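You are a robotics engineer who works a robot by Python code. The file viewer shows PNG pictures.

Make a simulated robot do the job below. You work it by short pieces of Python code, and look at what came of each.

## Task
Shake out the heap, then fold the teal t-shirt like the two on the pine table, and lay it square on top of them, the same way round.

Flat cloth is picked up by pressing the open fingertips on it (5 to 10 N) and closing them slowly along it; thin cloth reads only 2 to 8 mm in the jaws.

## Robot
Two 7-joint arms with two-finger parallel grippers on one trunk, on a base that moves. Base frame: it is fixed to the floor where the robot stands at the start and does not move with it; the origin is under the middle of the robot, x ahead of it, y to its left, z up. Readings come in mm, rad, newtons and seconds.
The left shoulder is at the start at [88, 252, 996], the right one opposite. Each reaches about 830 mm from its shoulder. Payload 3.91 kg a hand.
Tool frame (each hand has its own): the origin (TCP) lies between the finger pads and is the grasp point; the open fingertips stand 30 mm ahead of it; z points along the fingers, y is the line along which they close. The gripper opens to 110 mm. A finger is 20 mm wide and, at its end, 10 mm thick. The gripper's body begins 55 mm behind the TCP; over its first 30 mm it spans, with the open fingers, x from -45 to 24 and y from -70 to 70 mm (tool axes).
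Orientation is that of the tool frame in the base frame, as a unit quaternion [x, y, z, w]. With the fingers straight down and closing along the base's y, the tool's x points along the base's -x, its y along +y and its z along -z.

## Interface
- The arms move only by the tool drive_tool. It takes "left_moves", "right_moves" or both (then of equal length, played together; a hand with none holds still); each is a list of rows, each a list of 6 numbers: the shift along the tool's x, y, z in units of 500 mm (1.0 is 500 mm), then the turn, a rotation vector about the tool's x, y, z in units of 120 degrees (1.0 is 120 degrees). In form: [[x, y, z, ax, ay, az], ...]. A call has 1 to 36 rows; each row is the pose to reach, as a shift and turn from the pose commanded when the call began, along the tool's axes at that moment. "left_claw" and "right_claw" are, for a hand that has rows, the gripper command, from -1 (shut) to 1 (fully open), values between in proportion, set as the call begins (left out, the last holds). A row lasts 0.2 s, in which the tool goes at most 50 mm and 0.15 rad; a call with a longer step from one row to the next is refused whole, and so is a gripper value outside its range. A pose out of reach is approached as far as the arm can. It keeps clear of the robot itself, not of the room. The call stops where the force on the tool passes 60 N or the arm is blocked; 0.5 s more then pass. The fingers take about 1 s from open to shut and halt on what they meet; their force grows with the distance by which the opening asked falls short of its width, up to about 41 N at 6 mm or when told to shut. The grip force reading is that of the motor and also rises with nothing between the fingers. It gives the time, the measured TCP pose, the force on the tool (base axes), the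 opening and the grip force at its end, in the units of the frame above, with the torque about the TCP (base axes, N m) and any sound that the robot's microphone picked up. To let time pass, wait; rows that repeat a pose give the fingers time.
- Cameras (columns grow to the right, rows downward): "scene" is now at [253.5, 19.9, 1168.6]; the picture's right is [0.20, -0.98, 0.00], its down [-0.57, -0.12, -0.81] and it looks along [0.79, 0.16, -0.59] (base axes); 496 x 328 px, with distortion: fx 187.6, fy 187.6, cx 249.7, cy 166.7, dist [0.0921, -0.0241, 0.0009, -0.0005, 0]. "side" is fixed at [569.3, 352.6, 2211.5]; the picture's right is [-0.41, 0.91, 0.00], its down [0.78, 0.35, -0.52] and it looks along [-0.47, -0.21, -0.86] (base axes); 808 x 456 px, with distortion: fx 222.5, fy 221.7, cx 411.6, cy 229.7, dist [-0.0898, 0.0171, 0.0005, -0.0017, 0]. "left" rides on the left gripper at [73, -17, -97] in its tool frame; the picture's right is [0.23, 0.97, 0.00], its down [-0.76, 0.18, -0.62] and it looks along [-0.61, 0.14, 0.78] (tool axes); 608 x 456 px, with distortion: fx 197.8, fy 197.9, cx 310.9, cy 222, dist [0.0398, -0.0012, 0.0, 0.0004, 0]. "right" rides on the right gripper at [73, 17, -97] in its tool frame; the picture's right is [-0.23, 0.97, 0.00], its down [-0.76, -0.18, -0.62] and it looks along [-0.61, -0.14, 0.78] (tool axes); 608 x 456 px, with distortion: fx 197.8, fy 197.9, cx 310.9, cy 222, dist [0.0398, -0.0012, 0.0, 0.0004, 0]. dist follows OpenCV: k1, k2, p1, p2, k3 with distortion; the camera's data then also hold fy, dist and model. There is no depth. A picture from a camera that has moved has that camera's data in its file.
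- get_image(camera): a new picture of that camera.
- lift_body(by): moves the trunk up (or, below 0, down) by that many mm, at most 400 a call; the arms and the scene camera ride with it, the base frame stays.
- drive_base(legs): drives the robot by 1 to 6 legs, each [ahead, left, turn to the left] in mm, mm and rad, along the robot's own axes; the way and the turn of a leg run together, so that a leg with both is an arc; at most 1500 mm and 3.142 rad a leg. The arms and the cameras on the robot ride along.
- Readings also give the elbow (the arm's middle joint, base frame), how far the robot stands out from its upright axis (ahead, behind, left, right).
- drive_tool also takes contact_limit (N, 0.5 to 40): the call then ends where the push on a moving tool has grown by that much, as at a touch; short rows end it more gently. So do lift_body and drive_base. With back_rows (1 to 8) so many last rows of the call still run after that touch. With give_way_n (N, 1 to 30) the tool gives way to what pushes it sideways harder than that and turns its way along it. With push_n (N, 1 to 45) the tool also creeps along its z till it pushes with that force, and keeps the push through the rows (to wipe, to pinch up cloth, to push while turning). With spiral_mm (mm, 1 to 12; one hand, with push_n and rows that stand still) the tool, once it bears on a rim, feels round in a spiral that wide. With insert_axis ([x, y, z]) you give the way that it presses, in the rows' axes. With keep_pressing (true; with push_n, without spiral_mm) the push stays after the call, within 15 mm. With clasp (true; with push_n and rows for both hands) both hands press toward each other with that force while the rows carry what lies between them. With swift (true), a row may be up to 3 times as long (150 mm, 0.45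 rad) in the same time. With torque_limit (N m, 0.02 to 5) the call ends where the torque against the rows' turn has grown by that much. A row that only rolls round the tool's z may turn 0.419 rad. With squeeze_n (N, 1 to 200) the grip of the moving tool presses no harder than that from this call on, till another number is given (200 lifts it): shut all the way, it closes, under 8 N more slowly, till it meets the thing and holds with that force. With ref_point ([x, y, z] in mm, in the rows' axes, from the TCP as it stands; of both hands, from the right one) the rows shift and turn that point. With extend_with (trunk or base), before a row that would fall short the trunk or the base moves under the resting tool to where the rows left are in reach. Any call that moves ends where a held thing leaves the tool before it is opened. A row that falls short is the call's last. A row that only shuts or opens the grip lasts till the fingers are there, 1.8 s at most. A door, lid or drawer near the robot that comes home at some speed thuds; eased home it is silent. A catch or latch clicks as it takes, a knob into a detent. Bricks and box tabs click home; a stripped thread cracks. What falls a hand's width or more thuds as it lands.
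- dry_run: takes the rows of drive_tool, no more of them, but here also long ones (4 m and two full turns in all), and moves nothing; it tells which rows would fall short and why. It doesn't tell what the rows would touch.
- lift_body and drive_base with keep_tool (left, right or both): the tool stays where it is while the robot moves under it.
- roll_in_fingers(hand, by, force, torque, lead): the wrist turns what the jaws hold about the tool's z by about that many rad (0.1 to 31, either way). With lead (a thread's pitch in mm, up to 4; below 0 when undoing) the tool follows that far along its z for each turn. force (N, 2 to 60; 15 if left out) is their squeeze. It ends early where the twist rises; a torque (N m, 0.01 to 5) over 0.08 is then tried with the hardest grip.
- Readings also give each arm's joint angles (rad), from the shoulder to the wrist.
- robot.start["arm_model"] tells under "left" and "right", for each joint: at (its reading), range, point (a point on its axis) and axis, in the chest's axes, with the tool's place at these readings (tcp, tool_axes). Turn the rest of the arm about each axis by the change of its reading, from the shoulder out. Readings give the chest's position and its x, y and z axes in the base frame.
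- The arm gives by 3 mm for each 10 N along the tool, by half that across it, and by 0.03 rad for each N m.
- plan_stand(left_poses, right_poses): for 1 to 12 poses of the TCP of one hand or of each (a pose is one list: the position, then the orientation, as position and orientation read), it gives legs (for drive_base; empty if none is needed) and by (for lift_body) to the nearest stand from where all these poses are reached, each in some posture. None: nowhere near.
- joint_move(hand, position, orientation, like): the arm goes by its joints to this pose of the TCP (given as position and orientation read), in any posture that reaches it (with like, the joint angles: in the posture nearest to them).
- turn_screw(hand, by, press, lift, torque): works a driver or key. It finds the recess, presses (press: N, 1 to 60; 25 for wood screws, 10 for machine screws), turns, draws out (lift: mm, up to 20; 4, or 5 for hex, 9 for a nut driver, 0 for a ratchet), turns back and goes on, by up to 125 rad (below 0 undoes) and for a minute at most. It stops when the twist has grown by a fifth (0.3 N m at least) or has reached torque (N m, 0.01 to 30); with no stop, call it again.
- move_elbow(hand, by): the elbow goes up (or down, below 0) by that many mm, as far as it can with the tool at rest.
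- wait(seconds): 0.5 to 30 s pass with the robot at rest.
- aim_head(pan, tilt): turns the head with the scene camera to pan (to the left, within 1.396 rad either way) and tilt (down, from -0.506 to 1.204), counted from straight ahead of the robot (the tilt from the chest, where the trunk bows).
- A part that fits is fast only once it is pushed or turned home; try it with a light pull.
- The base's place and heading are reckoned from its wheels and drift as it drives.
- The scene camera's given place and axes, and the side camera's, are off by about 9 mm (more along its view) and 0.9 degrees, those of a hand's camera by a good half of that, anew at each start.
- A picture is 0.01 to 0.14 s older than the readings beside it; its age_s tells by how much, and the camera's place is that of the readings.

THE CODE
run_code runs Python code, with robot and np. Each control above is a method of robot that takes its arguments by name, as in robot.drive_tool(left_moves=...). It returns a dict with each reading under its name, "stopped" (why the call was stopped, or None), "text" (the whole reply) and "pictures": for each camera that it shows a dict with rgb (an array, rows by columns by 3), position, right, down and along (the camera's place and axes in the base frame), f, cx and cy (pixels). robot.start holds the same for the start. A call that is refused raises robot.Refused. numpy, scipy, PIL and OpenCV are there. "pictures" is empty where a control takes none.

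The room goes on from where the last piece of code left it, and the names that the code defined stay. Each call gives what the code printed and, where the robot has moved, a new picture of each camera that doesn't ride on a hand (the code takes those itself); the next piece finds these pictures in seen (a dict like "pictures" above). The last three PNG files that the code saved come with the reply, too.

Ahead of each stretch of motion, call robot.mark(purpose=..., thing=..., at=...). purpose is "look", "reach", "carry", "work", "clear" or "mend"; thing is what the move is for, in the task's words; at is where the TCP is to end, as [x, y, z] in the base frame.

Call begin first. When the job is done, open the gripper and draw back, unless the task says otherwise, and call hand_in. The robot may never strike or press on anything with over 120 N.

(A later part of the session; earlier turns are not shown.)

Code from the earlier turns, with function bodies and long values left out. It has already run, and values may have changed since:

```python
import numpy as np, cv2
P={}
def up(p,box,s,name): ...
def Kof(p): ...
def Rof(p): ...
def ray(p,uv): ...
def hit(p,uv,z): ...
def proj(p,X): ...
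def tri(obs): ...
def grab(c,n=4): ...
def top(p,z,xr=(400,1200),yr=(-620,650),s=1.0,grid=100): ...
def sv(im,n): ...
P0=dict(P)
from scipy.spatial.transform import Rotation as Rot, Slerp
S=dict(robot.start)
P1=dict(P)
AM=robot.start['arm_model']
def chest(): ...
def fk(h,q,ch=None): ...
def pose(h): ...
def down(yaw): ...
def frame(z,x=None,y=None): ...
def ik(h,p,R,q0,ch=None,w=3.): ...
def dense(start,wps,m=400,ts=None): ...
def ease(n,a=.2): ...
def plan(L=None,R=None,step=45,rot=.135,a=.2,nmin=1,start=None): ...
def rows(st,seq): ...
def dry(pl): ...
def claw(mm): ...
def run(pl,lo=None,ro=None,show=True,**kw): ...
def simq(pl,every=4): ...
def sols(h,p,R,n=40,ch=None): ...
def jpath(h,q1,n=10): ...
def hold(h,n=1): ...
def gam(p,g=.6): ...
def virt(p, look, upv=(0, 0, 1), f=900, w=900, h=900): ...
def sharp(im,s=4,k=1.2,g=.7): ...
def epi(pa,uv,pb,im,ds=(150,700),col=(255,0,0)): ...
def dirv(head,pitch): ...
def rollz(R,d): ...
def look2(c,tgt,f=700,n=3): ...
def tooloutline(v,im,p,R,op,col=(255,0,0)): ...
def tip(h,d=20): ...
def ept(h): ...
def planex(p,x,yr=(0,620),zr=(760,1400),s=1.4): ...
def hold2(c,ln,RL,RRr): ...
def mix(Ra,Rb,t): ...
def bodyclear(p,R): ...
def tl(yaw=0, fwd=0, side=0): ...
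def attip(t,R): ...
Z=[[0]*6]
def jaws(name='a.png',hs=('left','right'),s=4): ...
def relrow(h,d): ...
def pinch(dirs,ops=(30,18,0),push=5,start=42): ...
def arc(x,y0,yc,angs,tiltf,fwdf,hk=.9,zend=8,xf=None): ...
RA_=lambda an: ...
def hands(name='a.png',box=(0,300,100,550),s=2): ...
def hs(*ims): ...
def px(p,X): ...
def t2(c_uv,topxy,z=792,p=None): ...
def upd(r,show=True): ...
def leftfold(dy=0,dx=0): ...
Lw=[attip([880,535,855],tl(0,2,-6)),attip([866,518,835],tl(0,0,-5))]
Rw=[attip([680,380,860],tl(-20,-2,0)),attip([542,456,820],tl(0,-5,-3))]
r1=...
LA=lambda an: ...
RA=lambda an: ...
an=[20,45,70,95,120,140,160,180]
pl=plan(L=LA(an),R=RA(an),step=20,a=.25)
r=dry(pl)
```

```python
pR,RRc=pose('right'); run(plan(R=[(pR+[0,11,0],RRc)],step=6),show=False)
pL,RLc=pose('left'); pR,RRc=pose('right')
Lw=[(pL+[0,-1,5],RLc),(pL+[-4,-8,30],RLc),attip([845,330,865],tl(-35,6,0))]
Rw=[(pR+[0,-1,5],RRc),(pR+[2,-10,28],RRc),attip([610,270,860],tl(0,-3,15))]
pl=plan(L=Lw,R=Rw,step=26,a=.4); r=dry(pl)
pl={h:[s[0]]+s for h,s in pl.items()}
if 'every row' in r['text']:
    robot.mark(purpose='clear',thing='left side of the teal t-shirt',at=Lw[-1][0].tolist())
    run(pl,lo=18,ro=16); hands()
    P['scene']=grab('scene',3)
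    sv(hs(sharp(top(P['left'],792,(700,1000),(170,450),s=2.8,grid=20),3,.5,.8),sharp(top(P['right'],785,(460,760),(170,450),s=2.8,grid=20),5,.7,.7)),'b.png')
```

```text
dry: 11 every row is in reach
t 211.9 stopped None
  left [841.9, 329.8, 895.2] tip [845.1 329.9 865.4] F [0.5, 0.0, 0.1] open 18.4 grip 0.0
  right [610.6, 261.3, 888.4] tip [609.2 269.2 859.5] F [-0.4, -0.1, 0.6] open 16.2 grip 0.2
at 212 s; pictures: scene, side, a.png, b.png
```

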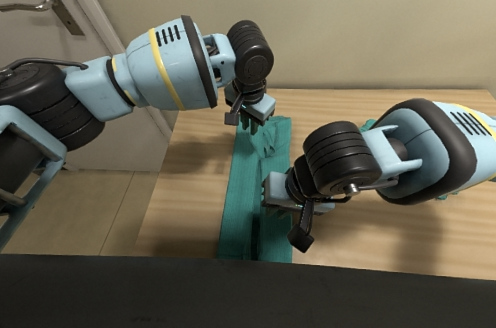

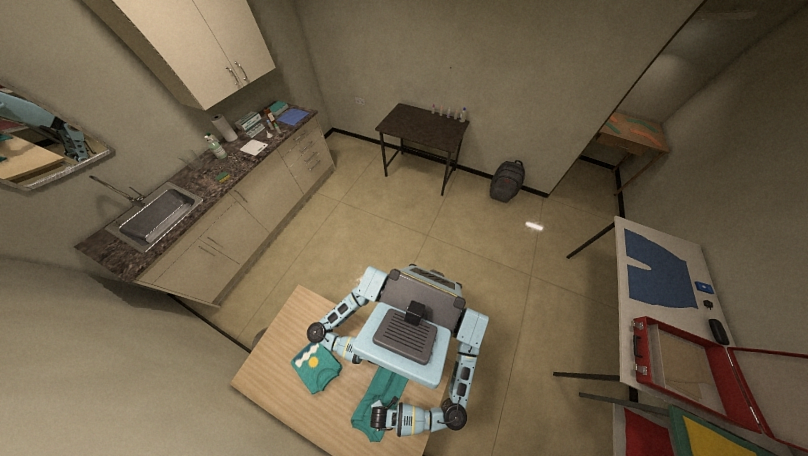

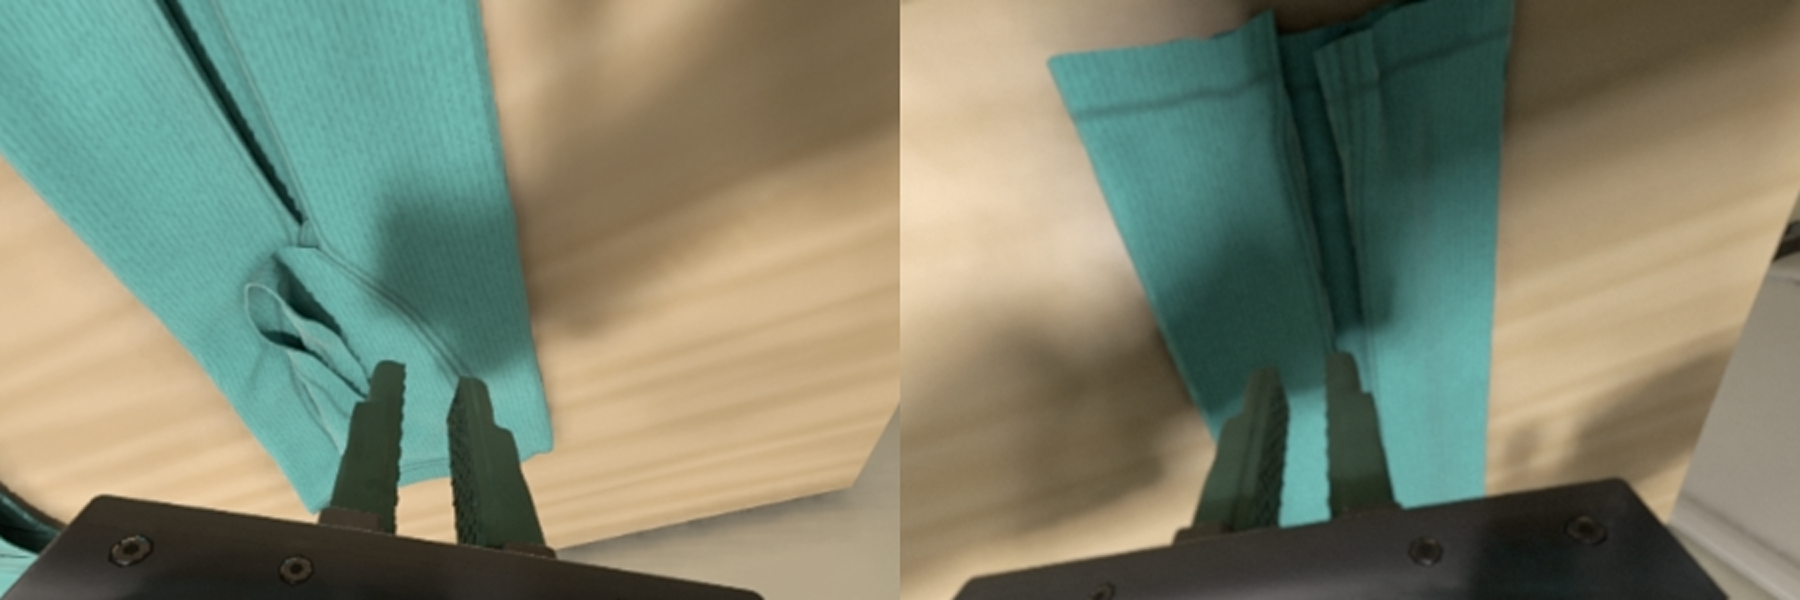

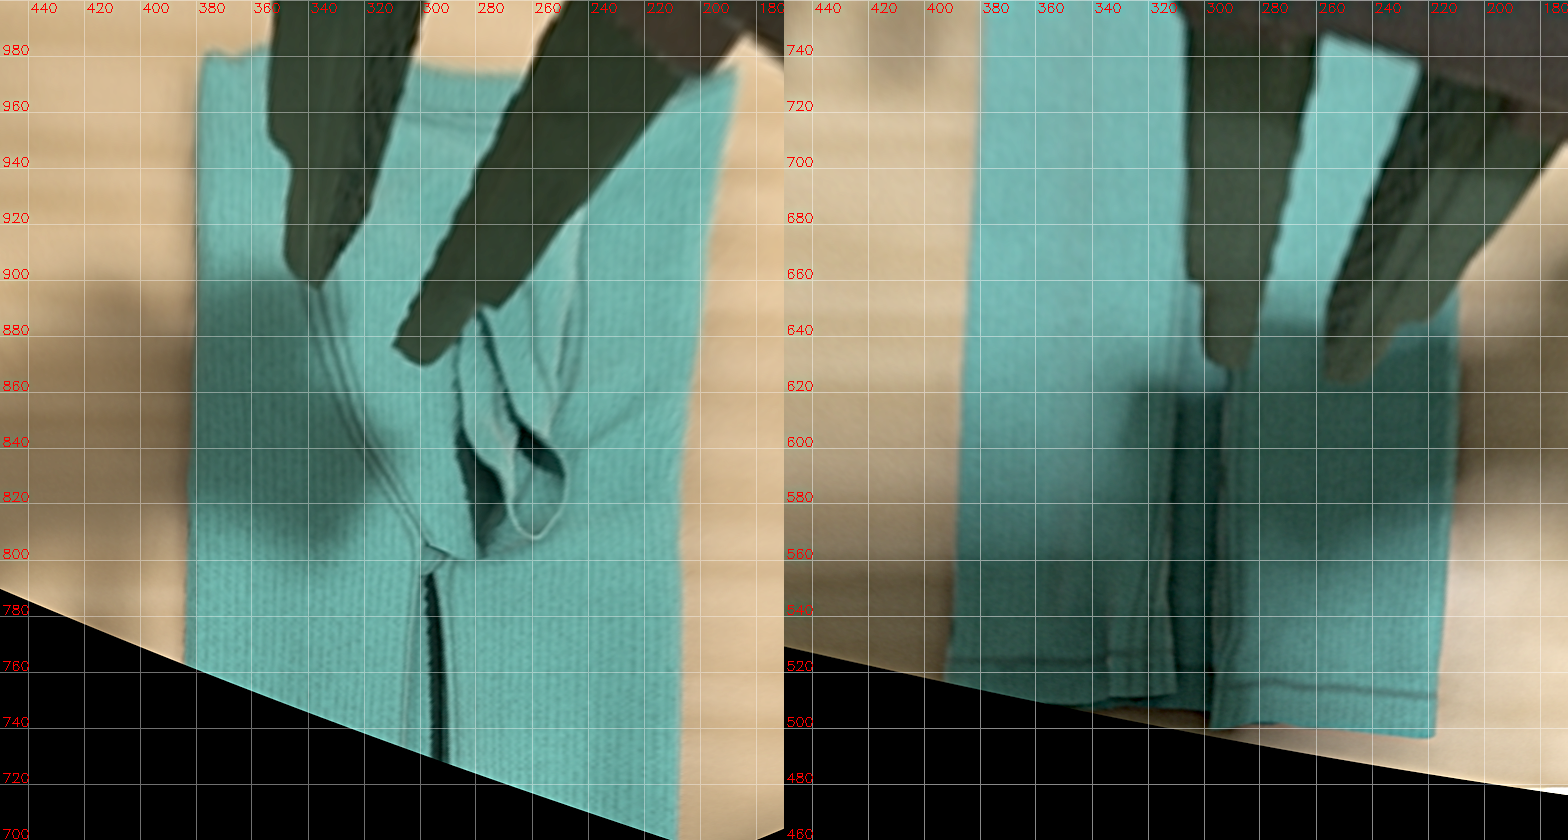

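```python
import inspect
for c in ('scene','side','left','right'): P[c]=grab(c,4)
a=top(P['scene'],790,(450,1150),(-350,600),1.0,100)
sv(a,'a.png')
sv(cv2.resize(np.hstack([gam(P[h],.8)['rgb'] for h in('left','right')]),None,fx=1.5,fy=1.5,interpolation=cv2.INTER_CUBIC),'b.png')
up(P['scene'],(0,0,496,328),3,'c.png')
for k in S:
    if k not in ('pictures','text','arm_model'): print(k,S[k])
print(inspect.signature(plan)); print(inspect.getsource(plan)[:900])
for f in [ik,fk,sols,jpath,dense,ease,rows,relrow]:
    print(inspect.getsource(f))
```

```text
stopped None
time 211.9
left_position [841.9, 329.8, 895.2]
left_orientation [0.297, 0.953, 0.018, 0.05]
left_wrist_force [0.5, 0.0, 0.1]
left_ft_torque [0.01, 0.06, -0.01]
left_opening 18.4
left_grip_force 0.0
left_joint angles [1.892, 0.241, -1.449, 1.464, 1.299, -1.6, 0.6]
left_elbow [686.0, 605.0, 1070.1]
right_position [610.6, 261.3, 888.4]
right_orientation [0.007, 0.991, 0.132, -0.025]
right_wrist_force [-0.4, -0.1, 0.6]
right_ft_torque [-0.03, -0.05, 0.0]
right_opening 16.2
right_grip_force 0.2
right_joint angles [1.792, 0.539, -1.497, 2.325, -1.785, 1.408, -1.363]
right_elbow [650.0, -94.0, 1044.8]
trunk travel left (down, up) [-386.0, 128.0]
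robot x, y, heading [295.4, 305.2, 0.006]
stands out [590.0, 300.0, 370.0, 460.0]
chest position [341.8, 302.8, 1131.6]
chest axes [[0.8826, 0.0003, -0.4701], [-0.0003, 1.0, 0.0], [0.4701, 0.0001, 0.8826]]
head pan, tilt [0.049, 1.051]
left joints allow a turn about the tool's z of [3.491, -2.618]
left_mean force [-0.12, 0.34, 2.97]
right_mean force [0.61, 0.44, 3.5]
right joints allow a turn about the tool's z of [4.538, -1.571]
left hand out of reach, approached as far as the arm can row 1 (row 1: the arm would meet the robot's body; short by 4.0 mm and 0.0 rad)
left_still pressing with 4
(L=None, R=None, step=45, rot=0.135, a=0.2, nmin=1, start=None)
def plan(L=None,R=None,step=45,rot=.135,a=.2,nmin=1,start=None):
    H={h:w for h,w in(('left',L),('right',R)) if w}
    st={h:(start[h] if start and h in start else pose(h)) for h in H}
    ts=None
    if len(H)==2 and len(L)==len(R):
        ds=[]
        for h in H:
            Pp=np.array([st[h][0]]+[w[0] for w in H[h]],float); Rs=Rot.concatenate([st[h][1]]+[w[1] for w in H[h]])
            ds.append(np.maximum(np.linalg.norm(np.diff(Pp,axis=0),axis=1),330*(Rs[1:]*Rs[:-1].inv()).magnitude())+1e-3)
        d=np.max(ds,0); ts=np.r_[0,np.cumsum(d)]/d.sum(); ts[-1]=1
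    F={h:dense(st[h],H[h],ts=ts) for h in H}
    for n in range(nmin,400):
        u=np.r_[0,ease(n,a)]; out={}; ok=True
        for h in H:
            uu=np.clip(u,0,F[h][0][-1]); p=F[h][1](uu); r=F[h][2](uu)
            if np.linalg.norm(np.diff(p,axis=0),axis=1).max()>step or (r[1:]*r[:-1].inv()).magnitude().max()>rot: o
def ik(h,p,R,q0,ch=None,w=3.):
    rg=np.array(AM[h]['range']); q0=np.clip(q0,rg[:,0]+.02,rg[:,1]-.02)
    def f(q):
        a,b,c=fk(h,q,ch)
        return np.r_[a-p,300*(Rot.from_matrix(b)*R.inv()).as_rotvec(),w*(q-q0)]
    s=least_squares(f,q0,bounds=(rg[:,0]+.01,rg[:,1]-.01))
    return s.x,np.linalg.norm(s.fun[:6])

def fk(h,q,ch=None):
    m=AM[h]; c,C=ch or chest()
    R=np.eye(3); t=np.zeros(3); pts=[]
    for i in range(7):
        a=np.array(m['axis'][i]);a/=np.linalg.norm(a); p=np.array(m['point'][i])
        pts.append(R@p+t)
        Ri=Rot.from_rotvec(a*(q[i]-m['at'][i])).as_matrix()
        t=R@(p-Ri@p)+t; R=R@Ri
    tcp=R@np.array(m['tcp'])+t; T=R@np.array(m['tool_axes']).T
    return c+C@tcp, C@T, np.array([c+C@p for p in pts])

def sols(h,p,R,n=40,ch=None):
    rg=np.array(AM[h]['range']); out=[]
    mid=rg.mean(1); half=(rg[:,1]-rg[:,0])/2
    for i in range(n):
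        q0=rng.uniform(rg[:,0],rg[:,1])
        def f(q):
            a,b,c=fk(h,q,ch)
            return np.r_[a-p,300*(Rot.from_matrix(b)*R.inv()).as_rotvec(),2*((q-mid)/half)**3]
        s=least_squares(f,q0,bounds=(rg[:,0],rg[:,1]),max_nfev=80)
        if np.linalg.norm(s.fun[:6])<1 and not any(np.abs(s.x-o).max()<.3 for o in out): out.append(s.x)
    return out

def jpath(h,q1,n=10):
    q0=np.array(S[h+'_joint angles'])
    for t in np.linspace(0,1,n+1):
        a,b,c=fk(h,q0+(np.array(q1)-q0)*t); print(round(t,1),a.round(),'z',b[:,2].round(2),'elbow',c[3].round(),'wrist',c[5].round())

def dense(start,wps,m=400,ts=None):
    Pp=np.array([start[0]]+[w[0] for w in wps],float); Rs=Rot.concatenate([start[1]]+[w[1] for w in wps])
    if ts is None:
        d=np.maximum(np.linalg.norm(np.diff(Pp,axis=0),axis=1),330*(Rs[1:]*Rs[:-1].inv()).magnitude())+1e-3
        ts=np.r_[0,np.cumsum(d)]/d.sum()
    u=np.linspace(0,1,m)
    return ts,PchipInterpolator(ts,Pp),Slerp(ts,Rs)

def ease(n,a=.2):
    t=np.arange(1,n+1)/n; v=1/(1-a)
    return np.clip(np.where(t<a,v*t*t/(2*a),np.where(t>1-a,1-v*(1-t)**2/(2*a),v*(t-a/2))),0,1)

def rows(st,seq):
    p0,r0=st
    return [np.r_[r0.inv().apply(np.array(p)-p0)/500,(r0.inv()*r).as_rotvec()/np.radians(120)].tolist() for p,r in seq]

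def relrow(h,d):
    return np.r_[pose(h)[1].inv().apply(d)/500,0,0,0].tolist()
at 212 s; pictures: a.png, b.png, c.png
```

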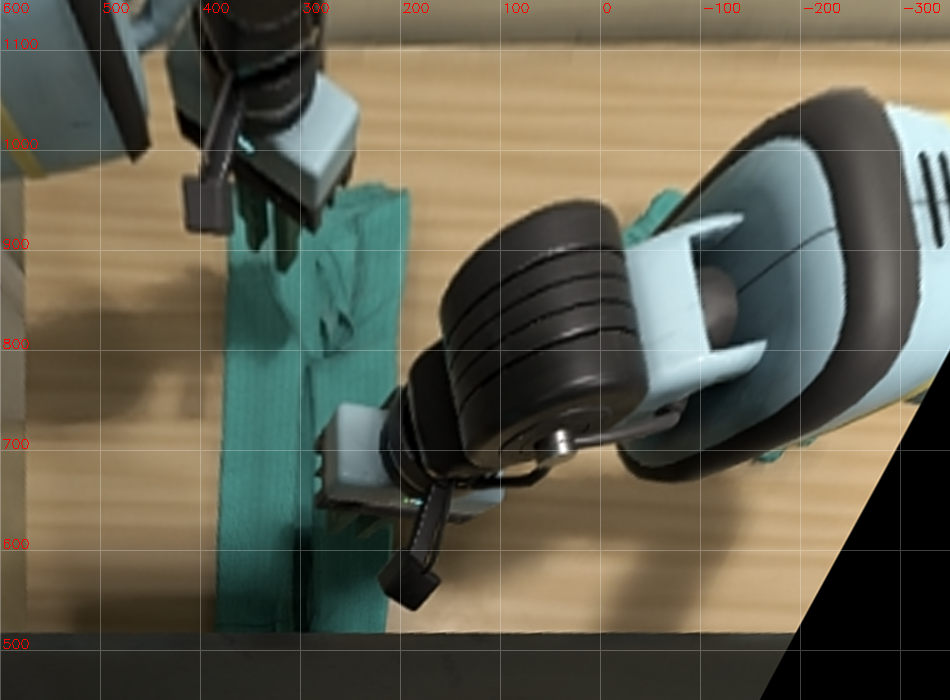

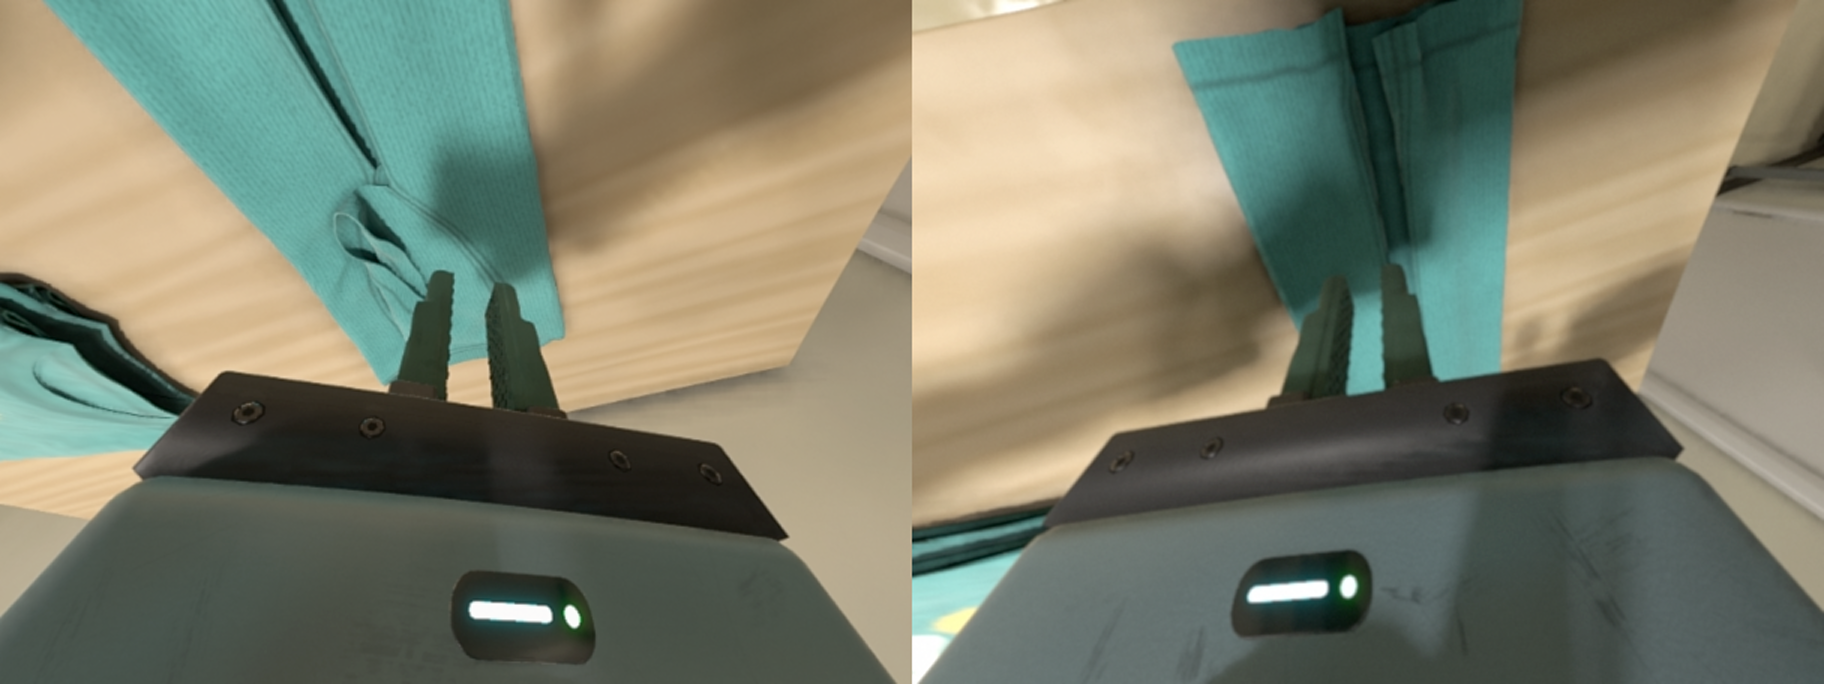

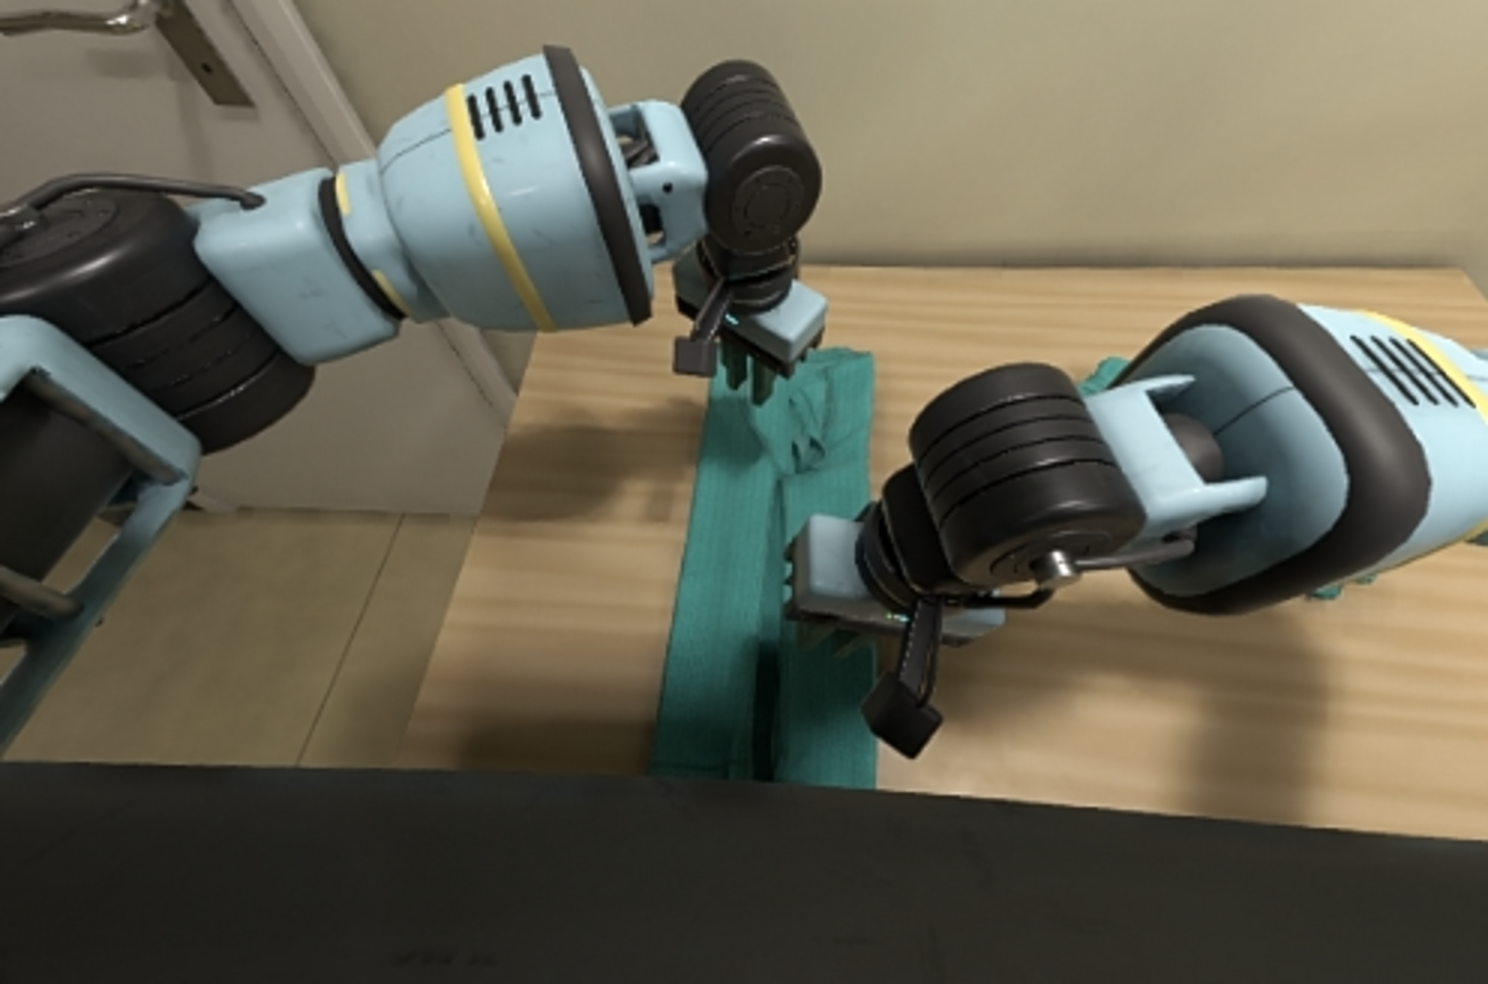

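```python
print(P0.keys(),P1.keys())
ims=[]
for Q in (P0,P1):
    if 'scene' in Q: ims.append(top(Q['scene'],812,(620,1020),(-320,100),2.0,50))
sv(hs(*ims),'a.png')
v1=virt(P['left'],(880,290,790),(1,0,0),f=700,w=900,h=900)
sv(hs(sharp(v1['rgb'],4,.6,.85),top(P['left'],790,(700,1050),(130,450),2.5,50)),'b.png')
v2=virt(P['left'],(830,-80,800),(0,0,1),f=1100,w=1100,h=700)
v3=virt(P['right'],(830,-80,800),(0,0,1),f=1100,w=1100,h=700)
sv(np.vstack([sharp(v2['rgb'],4,.6,.85),sharp(v3['rgb'],4,.6,.85)]),'c.png')
```

```text
dict_keys(['scene', 'side', 'left', 'right']) dict_keys(['scene', 'side', 'left', 'right'])
at 212 s; pictures: a.png, b.png, c.png
```

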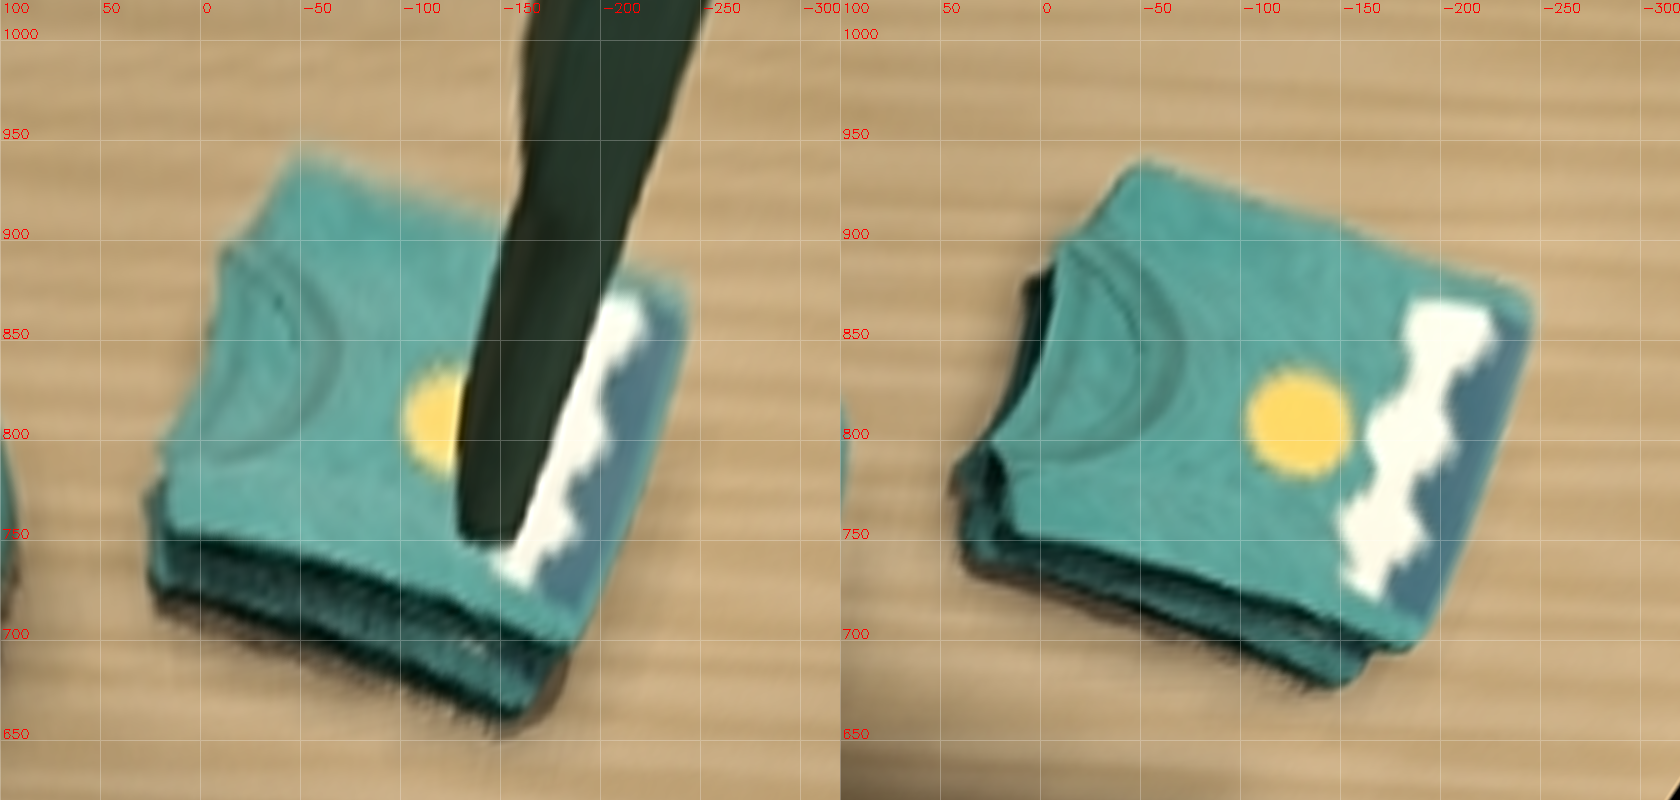

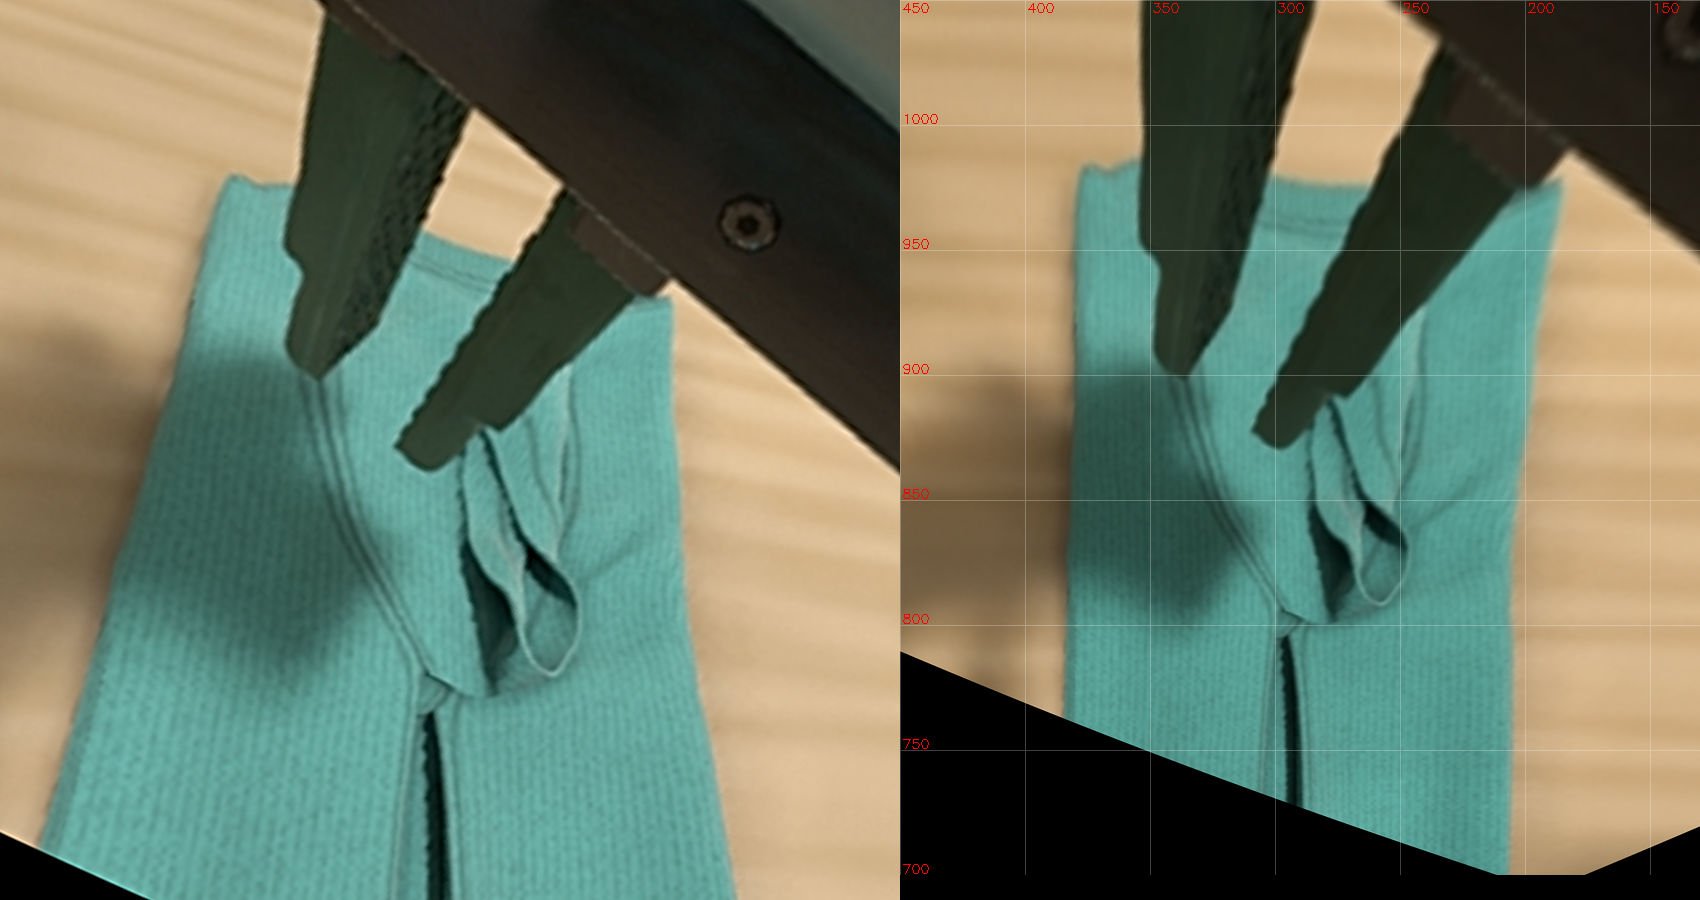

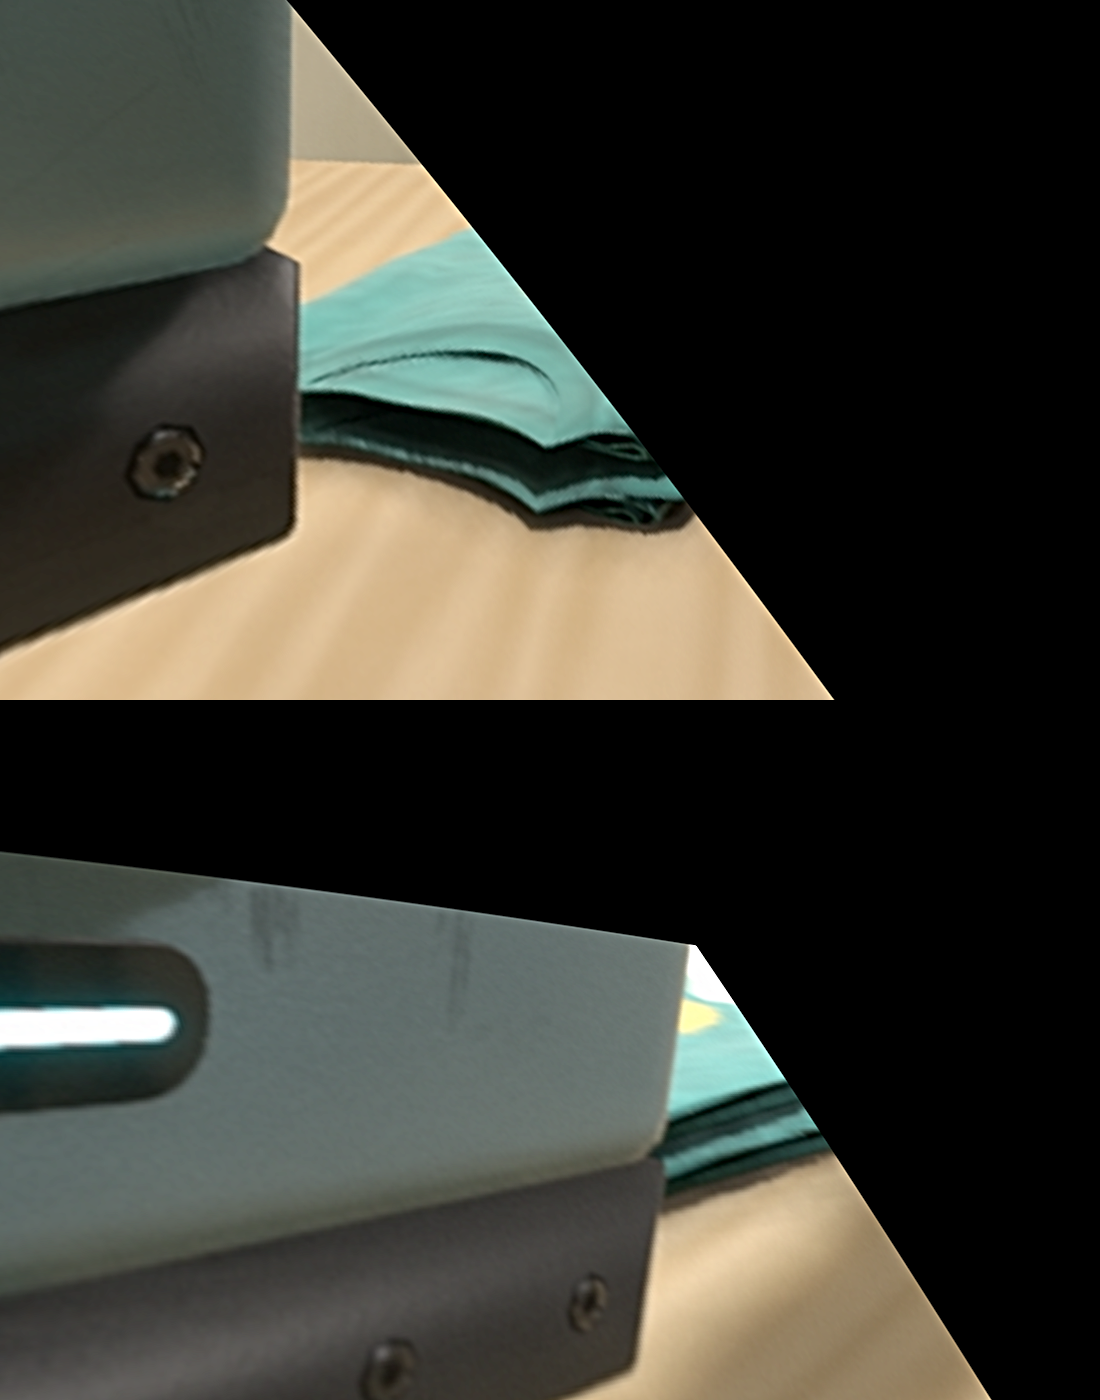

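```python
sv(hs(top(P['right'],783,(450,760),(150,450),3,50),top(P['side'],783,(450,1050),(100,500),1.5,50)),'a.png')
print(robot.start.get('chest axes'),robot.start.get('chest position'))
for h in('left','right'):
    q=np.array(S[h+'_joint angles']); a,b,c=fk(h,q); print(h,a.round(),c.round().tolist(), AM[h]['range'])
def chs(dx=0,dy=0,dz=0,dth=0):
    c,C=chest(); b=np.array(S['robot x, y, heading'][:2]+[0.]); Rz=Rot.from_euler('z',dth,degrees=True).as_matrix()
    return (b+Rz@(c-b)+np.array([dx,dy,dz]),Rz@C)
def test(h,t,R,ch,q=None):
    p,R=attip(t,R); q=np.array(S[h+'_joint angles']) if q is None else q
    for i in range(4): q,e=ik(h,p,R,q,ch)
    c=fk(h,q,ch)[2]; print(h,np.round(t),'q',q.round(2),'err',round(e,1),'sh-wr',round(np.linalg.norm(c[5]-c[1])),'elbow',c[3].round()); return q
for dx in(-60,-90,-120):
    print(dx)
    test('left',(512,368,781),tl(-90,3,-8),chs(dx)); test('right',(515,240,781),tl(-90,3,8),chs(dx))
for dx in(0,30):
  for f in (0,-15):
    print(dx,f)
    test('left',(965,352,795),tl(-90,f,-8),chs(dx)); test('right',(960,222,795),tl(-90,f,8),chs(dx))
```

```text
[[0.8096, 0.0, -0.5869], [0.0, 1.0, 0.0], [0.5869, 0.0, 0.8096]] [72.4, -0.0, 1008.0]
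left [842. 330. 896.] [[359.0, 485.0, 1122.0], [359.0, 555.0, 1122.0], [455.0, 579.0, 1106.0], [686.0, 605.0, 1070.0], [748.0, 524.0, 1071.0], [822.0, 329.0, 1084.0], [828.0, 329.0, 1030.0]] [[-1.15192, 2.96706], [-0.40143, 2.56563], [-2.56563, 2.56563], [0.03491, 2.51327], [-2.86234, 2.86234], [-2.00713, 2.00713], [-3.00197, 3.00197]]
right [610. 262. 889.] [[360.0, 121.0, 1122.0], [360.0, 51.0, 1122.0], [442.0, -0.0, 1100.0], [650.0, -94.0, 1045.0], [660.0, 8.0, 1049.0], [620.0, 212.0, 1072.0], [617.0, 226.0, 1019.0]] [[-1.15192, 2.96706], [-0.40143, 2.56563], [-2.56563, 2.56563], [0.03491, 2.51327], [-2.86234, 2.86234], [-2.00713, 2.00713], [-3.00197, 3.00197]]
-60
left [512 368 781] q [ 1.72  0.52 -1.76  2.42  1.   -1.45  0.36] err 0.0 sh-wr 283 elbow [ 583.  696. 1014.]
right [515 240 781] q [ 1.36  0.53 -1.43  2.41 -2.23  1.72  0.17] err 0.0 sh-wr 286 elbow [534. -90. 931.]
-90
left [512 368 781] q [ 1.73  0.55 -1.73  2.34  1.05 -1.42  0.26] err 0.0 sh-wr 305 elbow [ 552.  702. 1021.]
right [515 240 781] q [ 1.42  0.54 -1.42  2.33 -2.17  1.66  0.1 ] err 0.0 sh-wr 309 elbow [514. -95. 946.]
-120
left [512 368 781] q [ 1.74  0.56 -1.7   2.26  1.1  -1.39  0.16] err 0.0 sh-wr 329 elbow [ 522.  705. 1026.]
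right [515 240 781] q [ 1.47  0.55 -1.42  2.25 -2.13  1.61  0.04] err 0.0 sh-wr 332 elbow [492. -97. 960.]
0 0
left [965 352 795] q [ 1.84 -0.08 -1.37  0.41  1.41 -1.39 -1.11] err 0.0 sh-wr 639 elbow [ 682.  498. 1057.]
right [960 222 795] q [ 1.83  0.08 -1.41  0.64 -1.7   1.4  -1.03] err 0.0 sh-wr 626 elbow [ 686.   54. 1051.]
0 -15
left [965 352 795] q [ 1.86 -0.16 -1.3   0.19  1.45 -1.55 -1.21] err 43.1 sh-wr 643 elbow [ 678.  472. 1066.]
right [960 222 795] q [ 1.87 -0.12 -1.36  0.19 -1.63  1.57 -1.26] err 32.9 sh-wr 643 elbow [ 681.  120. 1065.]
30 0
left [965 352 795] q [ 1.81  0.1  -1.41  0.82  1.41 -1.41 -0.87] err 0.0 sh-wr 611 elbow [ 714.  560. 1044.]
right [960 222 795] q [ 1.8   0.21 -1.42  0.94 -1.72  1.41 -0.86] err 0.0 sh-wr 598 elbow [ 711.   11. 1042.]
30 -15
left [965 352 795] q [ 1.85 -0.18 -1.31  0.19  1.46 -1.59 -1.2 ] err 19.0 sh-wr 643 elbow [ 707.  468. 1064.]
right [960 222 795] q [ 1.86 -0.13 -1.36  0.19 -1.62  1.61 -1.25] err 8.6 sh-wr 643 elbow [ 710.  123. 1062.]
at 212 s; pictures: a.png
```

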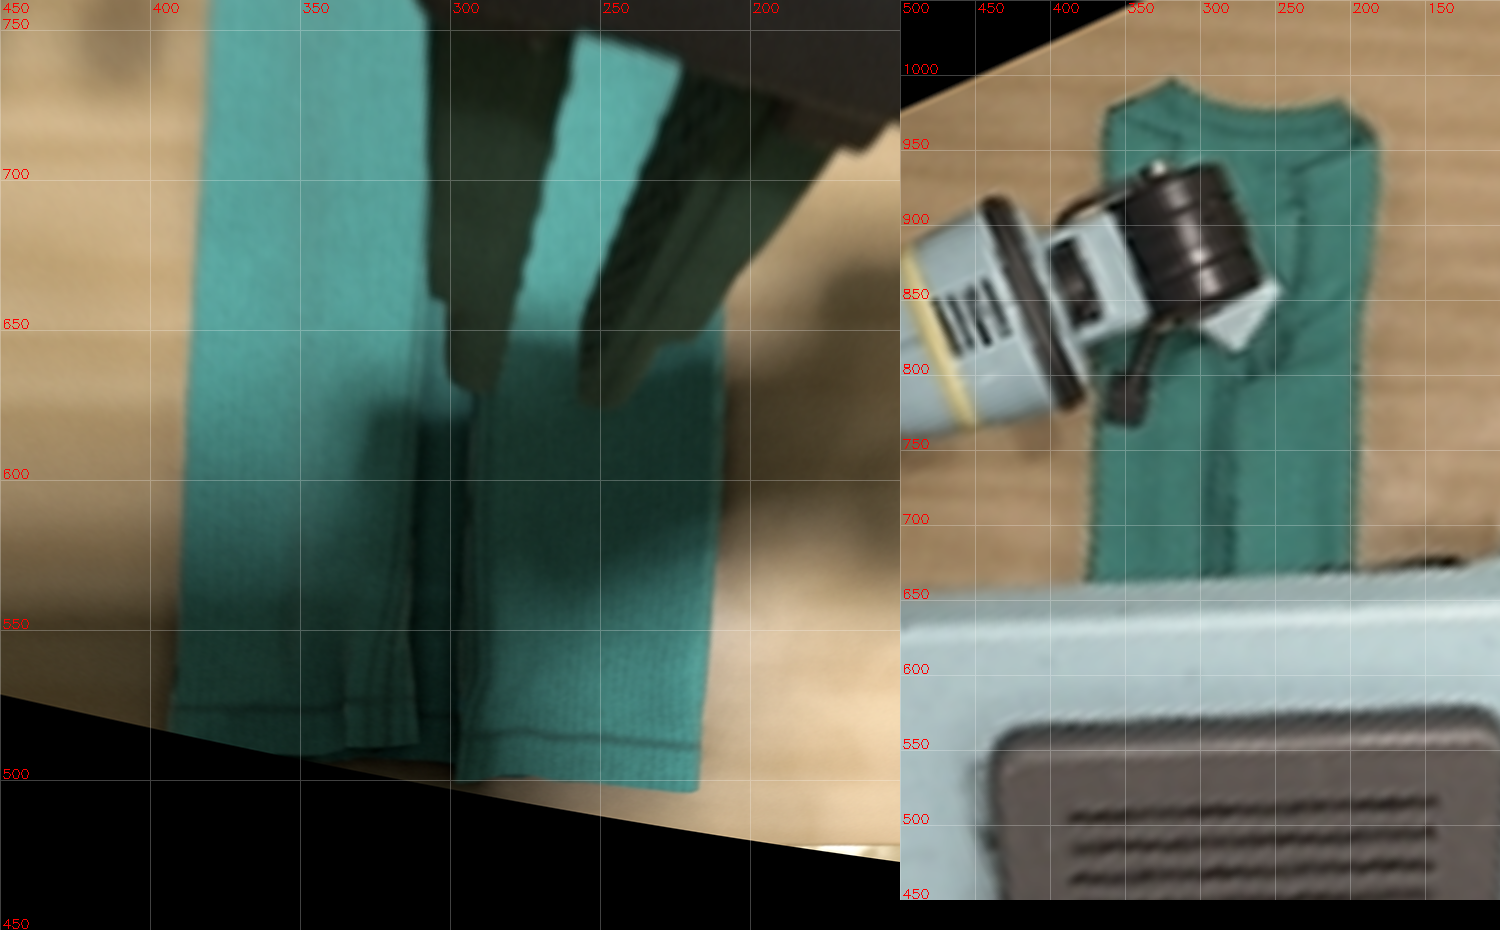

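```python
RLh=tl(-93,5,-8); RRh=tl(-93,5,8)
L=[attip((841,318,832),tl(-75,2,7)),attip((838,300,802),tl(-90,0,12)),attip((838,275,801),tl(-90,0,12)),attip((838,246,801),tl(-90,0,12)),attip((825,243,840),tl(-90,1,9)),attip((720,320,868),tl(-92,3,0)),attip((617,369,850),RLh)]
R=[attip((607,243,855),tl(-70,3,10)),attip((606,241,850),RRh)]
pl=plan(L=L,R=R,step=32); r=dry(pl); simq(pl,4)
v=virt(P['right'],(530,315,785),(1,0,0),f=1500,w=900,h=700); sv(sharp(v['rgb'],4,.8,.7),'a.png')
```

```text
dry: 33 every row is in reach
left 0 [842. 330. 895.] [ 1.89  0.24 -1.45  1.47  1.3  -1.6   0.59] err 0.0 elbow [ 686.  605. 1070.]
left 4 [842. 329. 893.] [ 1.9   0.22 -1.47  1.44  1.32 -1.61  0.45] err 0.0 elbow [ 687.  600. 1073.]
left 8 [841. 323. 880.] [ 1.91  0.17 -1.51  1.37  1.34 -1.62  0.15] err 0.0 elbow [ 689.  583. 1073.]
left 12 [840. 313. 858.] [ 1.9   0.1  -1.56  1.28  1.34 -1.63 -0.17] err 0.0 elbow [ 689.  559. 1069.]
left 16 [838. 272. 830.] [ 1.87 -0.09 -1.62  1.03  1.34 -1.63 -0.44] err 0.0 elbow [ 682.  495. 1059.]
left 20 [808. 246. 880.] [ 1.93 -0.05 -1.55  1.24  1.38 -1.66 -0.3 ] err 0.0 elbow [ 687.  509. 1078.]
left 24 [721. 318. 898.] [ 1.89  0.3  -1.5   1.88  1.38 -1.64 -0.04] err 0.0 elbow [ 682.  624. 1070.]
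left 28 [643. 361. 888.] [ 1.82  0.49 -1.5   2.28  1.28 -1.59  0.14] err 0.0 elbow [ 658.  686. 1051.]
left 32 [614. 373. 880.] [ 1.78  0.55 -1.52  2.4   1.22 -1.56  0.19] err 0.0 elbow [ 648.  703. 1041.]
right 0 [611. 261. 888.] [ 1.79  0.54 -1.5   2.33 -1.79  1.41 -1.36] err 0.0 elbow [ 650.  -95. 1045.]
right 4 [610. 258. 888.] [ 1.79  0.55 -1.49  2.34 -1.8   1.42 -1.24] err 0.0 elbow [ 648.  -97. 1043.]
right 8 [609. 251. 888.] [ 1.77  0.56 -1.48  2.37 -1.83  1.45 -1.  ] err 0.0 elbow [ 645. -101. 1040.]
right 12 [608. 245. 887.] [ 1.76  0.57 -1.47  2.39 -1.86  1.48 -0.75] err 0.0 elbow [ 643. -103. 1036.]
right 16 [607. 241. 886.] [ 1.74  0.57 -1.46  2.4  -1.88  1.52 -0.5 ] err 0.0 elbow [ 642. -103. 1032.]
right 20 [606. 239. 885.] [ 1.72  0.56 -1.45  2.41 -1.9   1.57 -0.24] err 0.0 elbow [ 642.  -99. 1026.]
right 24 [605. 237. 884.] [ 1.7   0.54 -1.44  2.41 -1.92  1.61  0.01] err 0.0 elbow [ 642.  -95. 1020.]
right 28 [604. 237. 881.] [ 1.68  0.52 -1.43  2.42 -1.95  1.66  0.23] err 0.0 elbow [ 642.  -90. 1013.]
right 32 [603. 237. 880.] [ 1.67  0.52 -1.43  2.42 -1.96  1.67  0.3 ] err 0.0 elbow [ 642.  -88. 1010.]
at 212 s; pictures: scene, side, a.png
```

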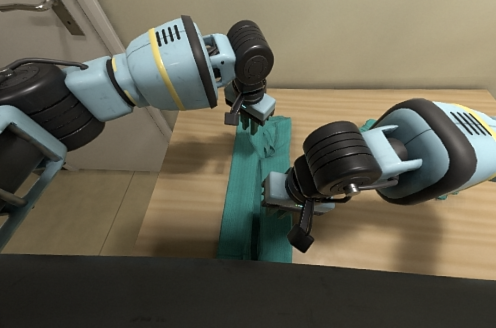

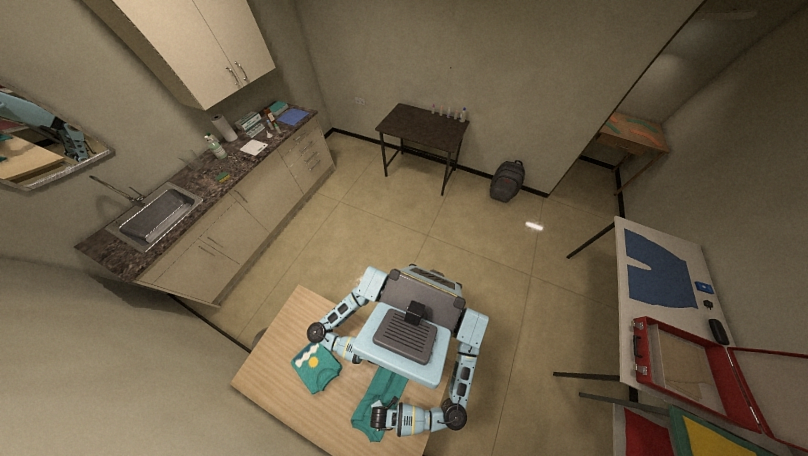

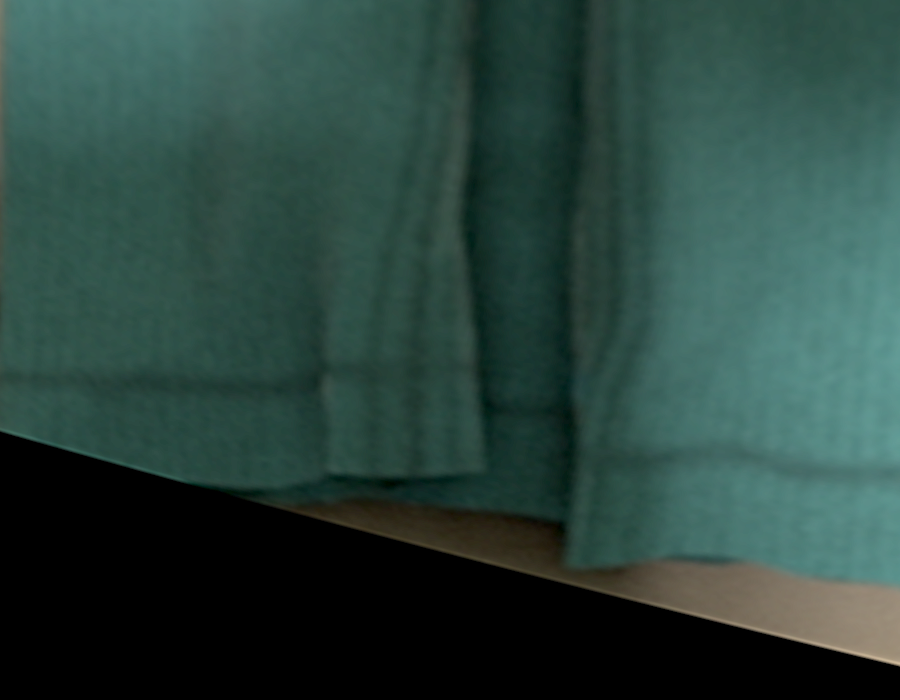

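```python
L=[attip((841,318,832),tl(-75,2,7)),attip((838,300,802),tl(-90,0,12)),attip((838,275,801),tl(-90,0,12)),attip((838,246,801),tl(-90,0,12)),attip((828,243,845),tl(-90,1,9))]
R=[attip((607,243,855),tl(-70,3,10)),attip((606,241,850),RRh)]
pl=plan(L=L,R=R,step=28); r=dry(pl)
if 'every row' in r['text']:
    robot.mark(purpose='work',thing='left sleeve cuff of the teal t-shirt',at=L[-1][0].tolist())
    run(pl,lo=30,ro=38)
P['scene']=grab('scene'); P['left']=grab('left'); P['right']=grab('right')
sv(hs(top(P['scene'],790,(700,1050),(130,450),2.2,50),top(P['left'],790,(700,1050),(130,450),2.2,50)),'a.png')
sv(cv2.resize(np.hstack([gam(P[h],.8)['rgb'] for h in('left','right')]),None,fx=1.5,fy=1.5,interpolation=cv2.INTER_CUBIC),'b.png')
```

```text
dry: 21 every row is in reach
t 216.4 stopped None
  left [827.9, 238.3, 874.7] tip [828.3 243.1 845.1] F [-0.1, -0.3, 0.2] open 30.4 grip 0.1
  right [603.9, 237.6, 879.3] tip [606.5 241.8 849.7] F [-0.2, 0.4, 0.3] open 38.2 grip 0.2
at 216 s; pictures: scene, side, a.png, b.png
```

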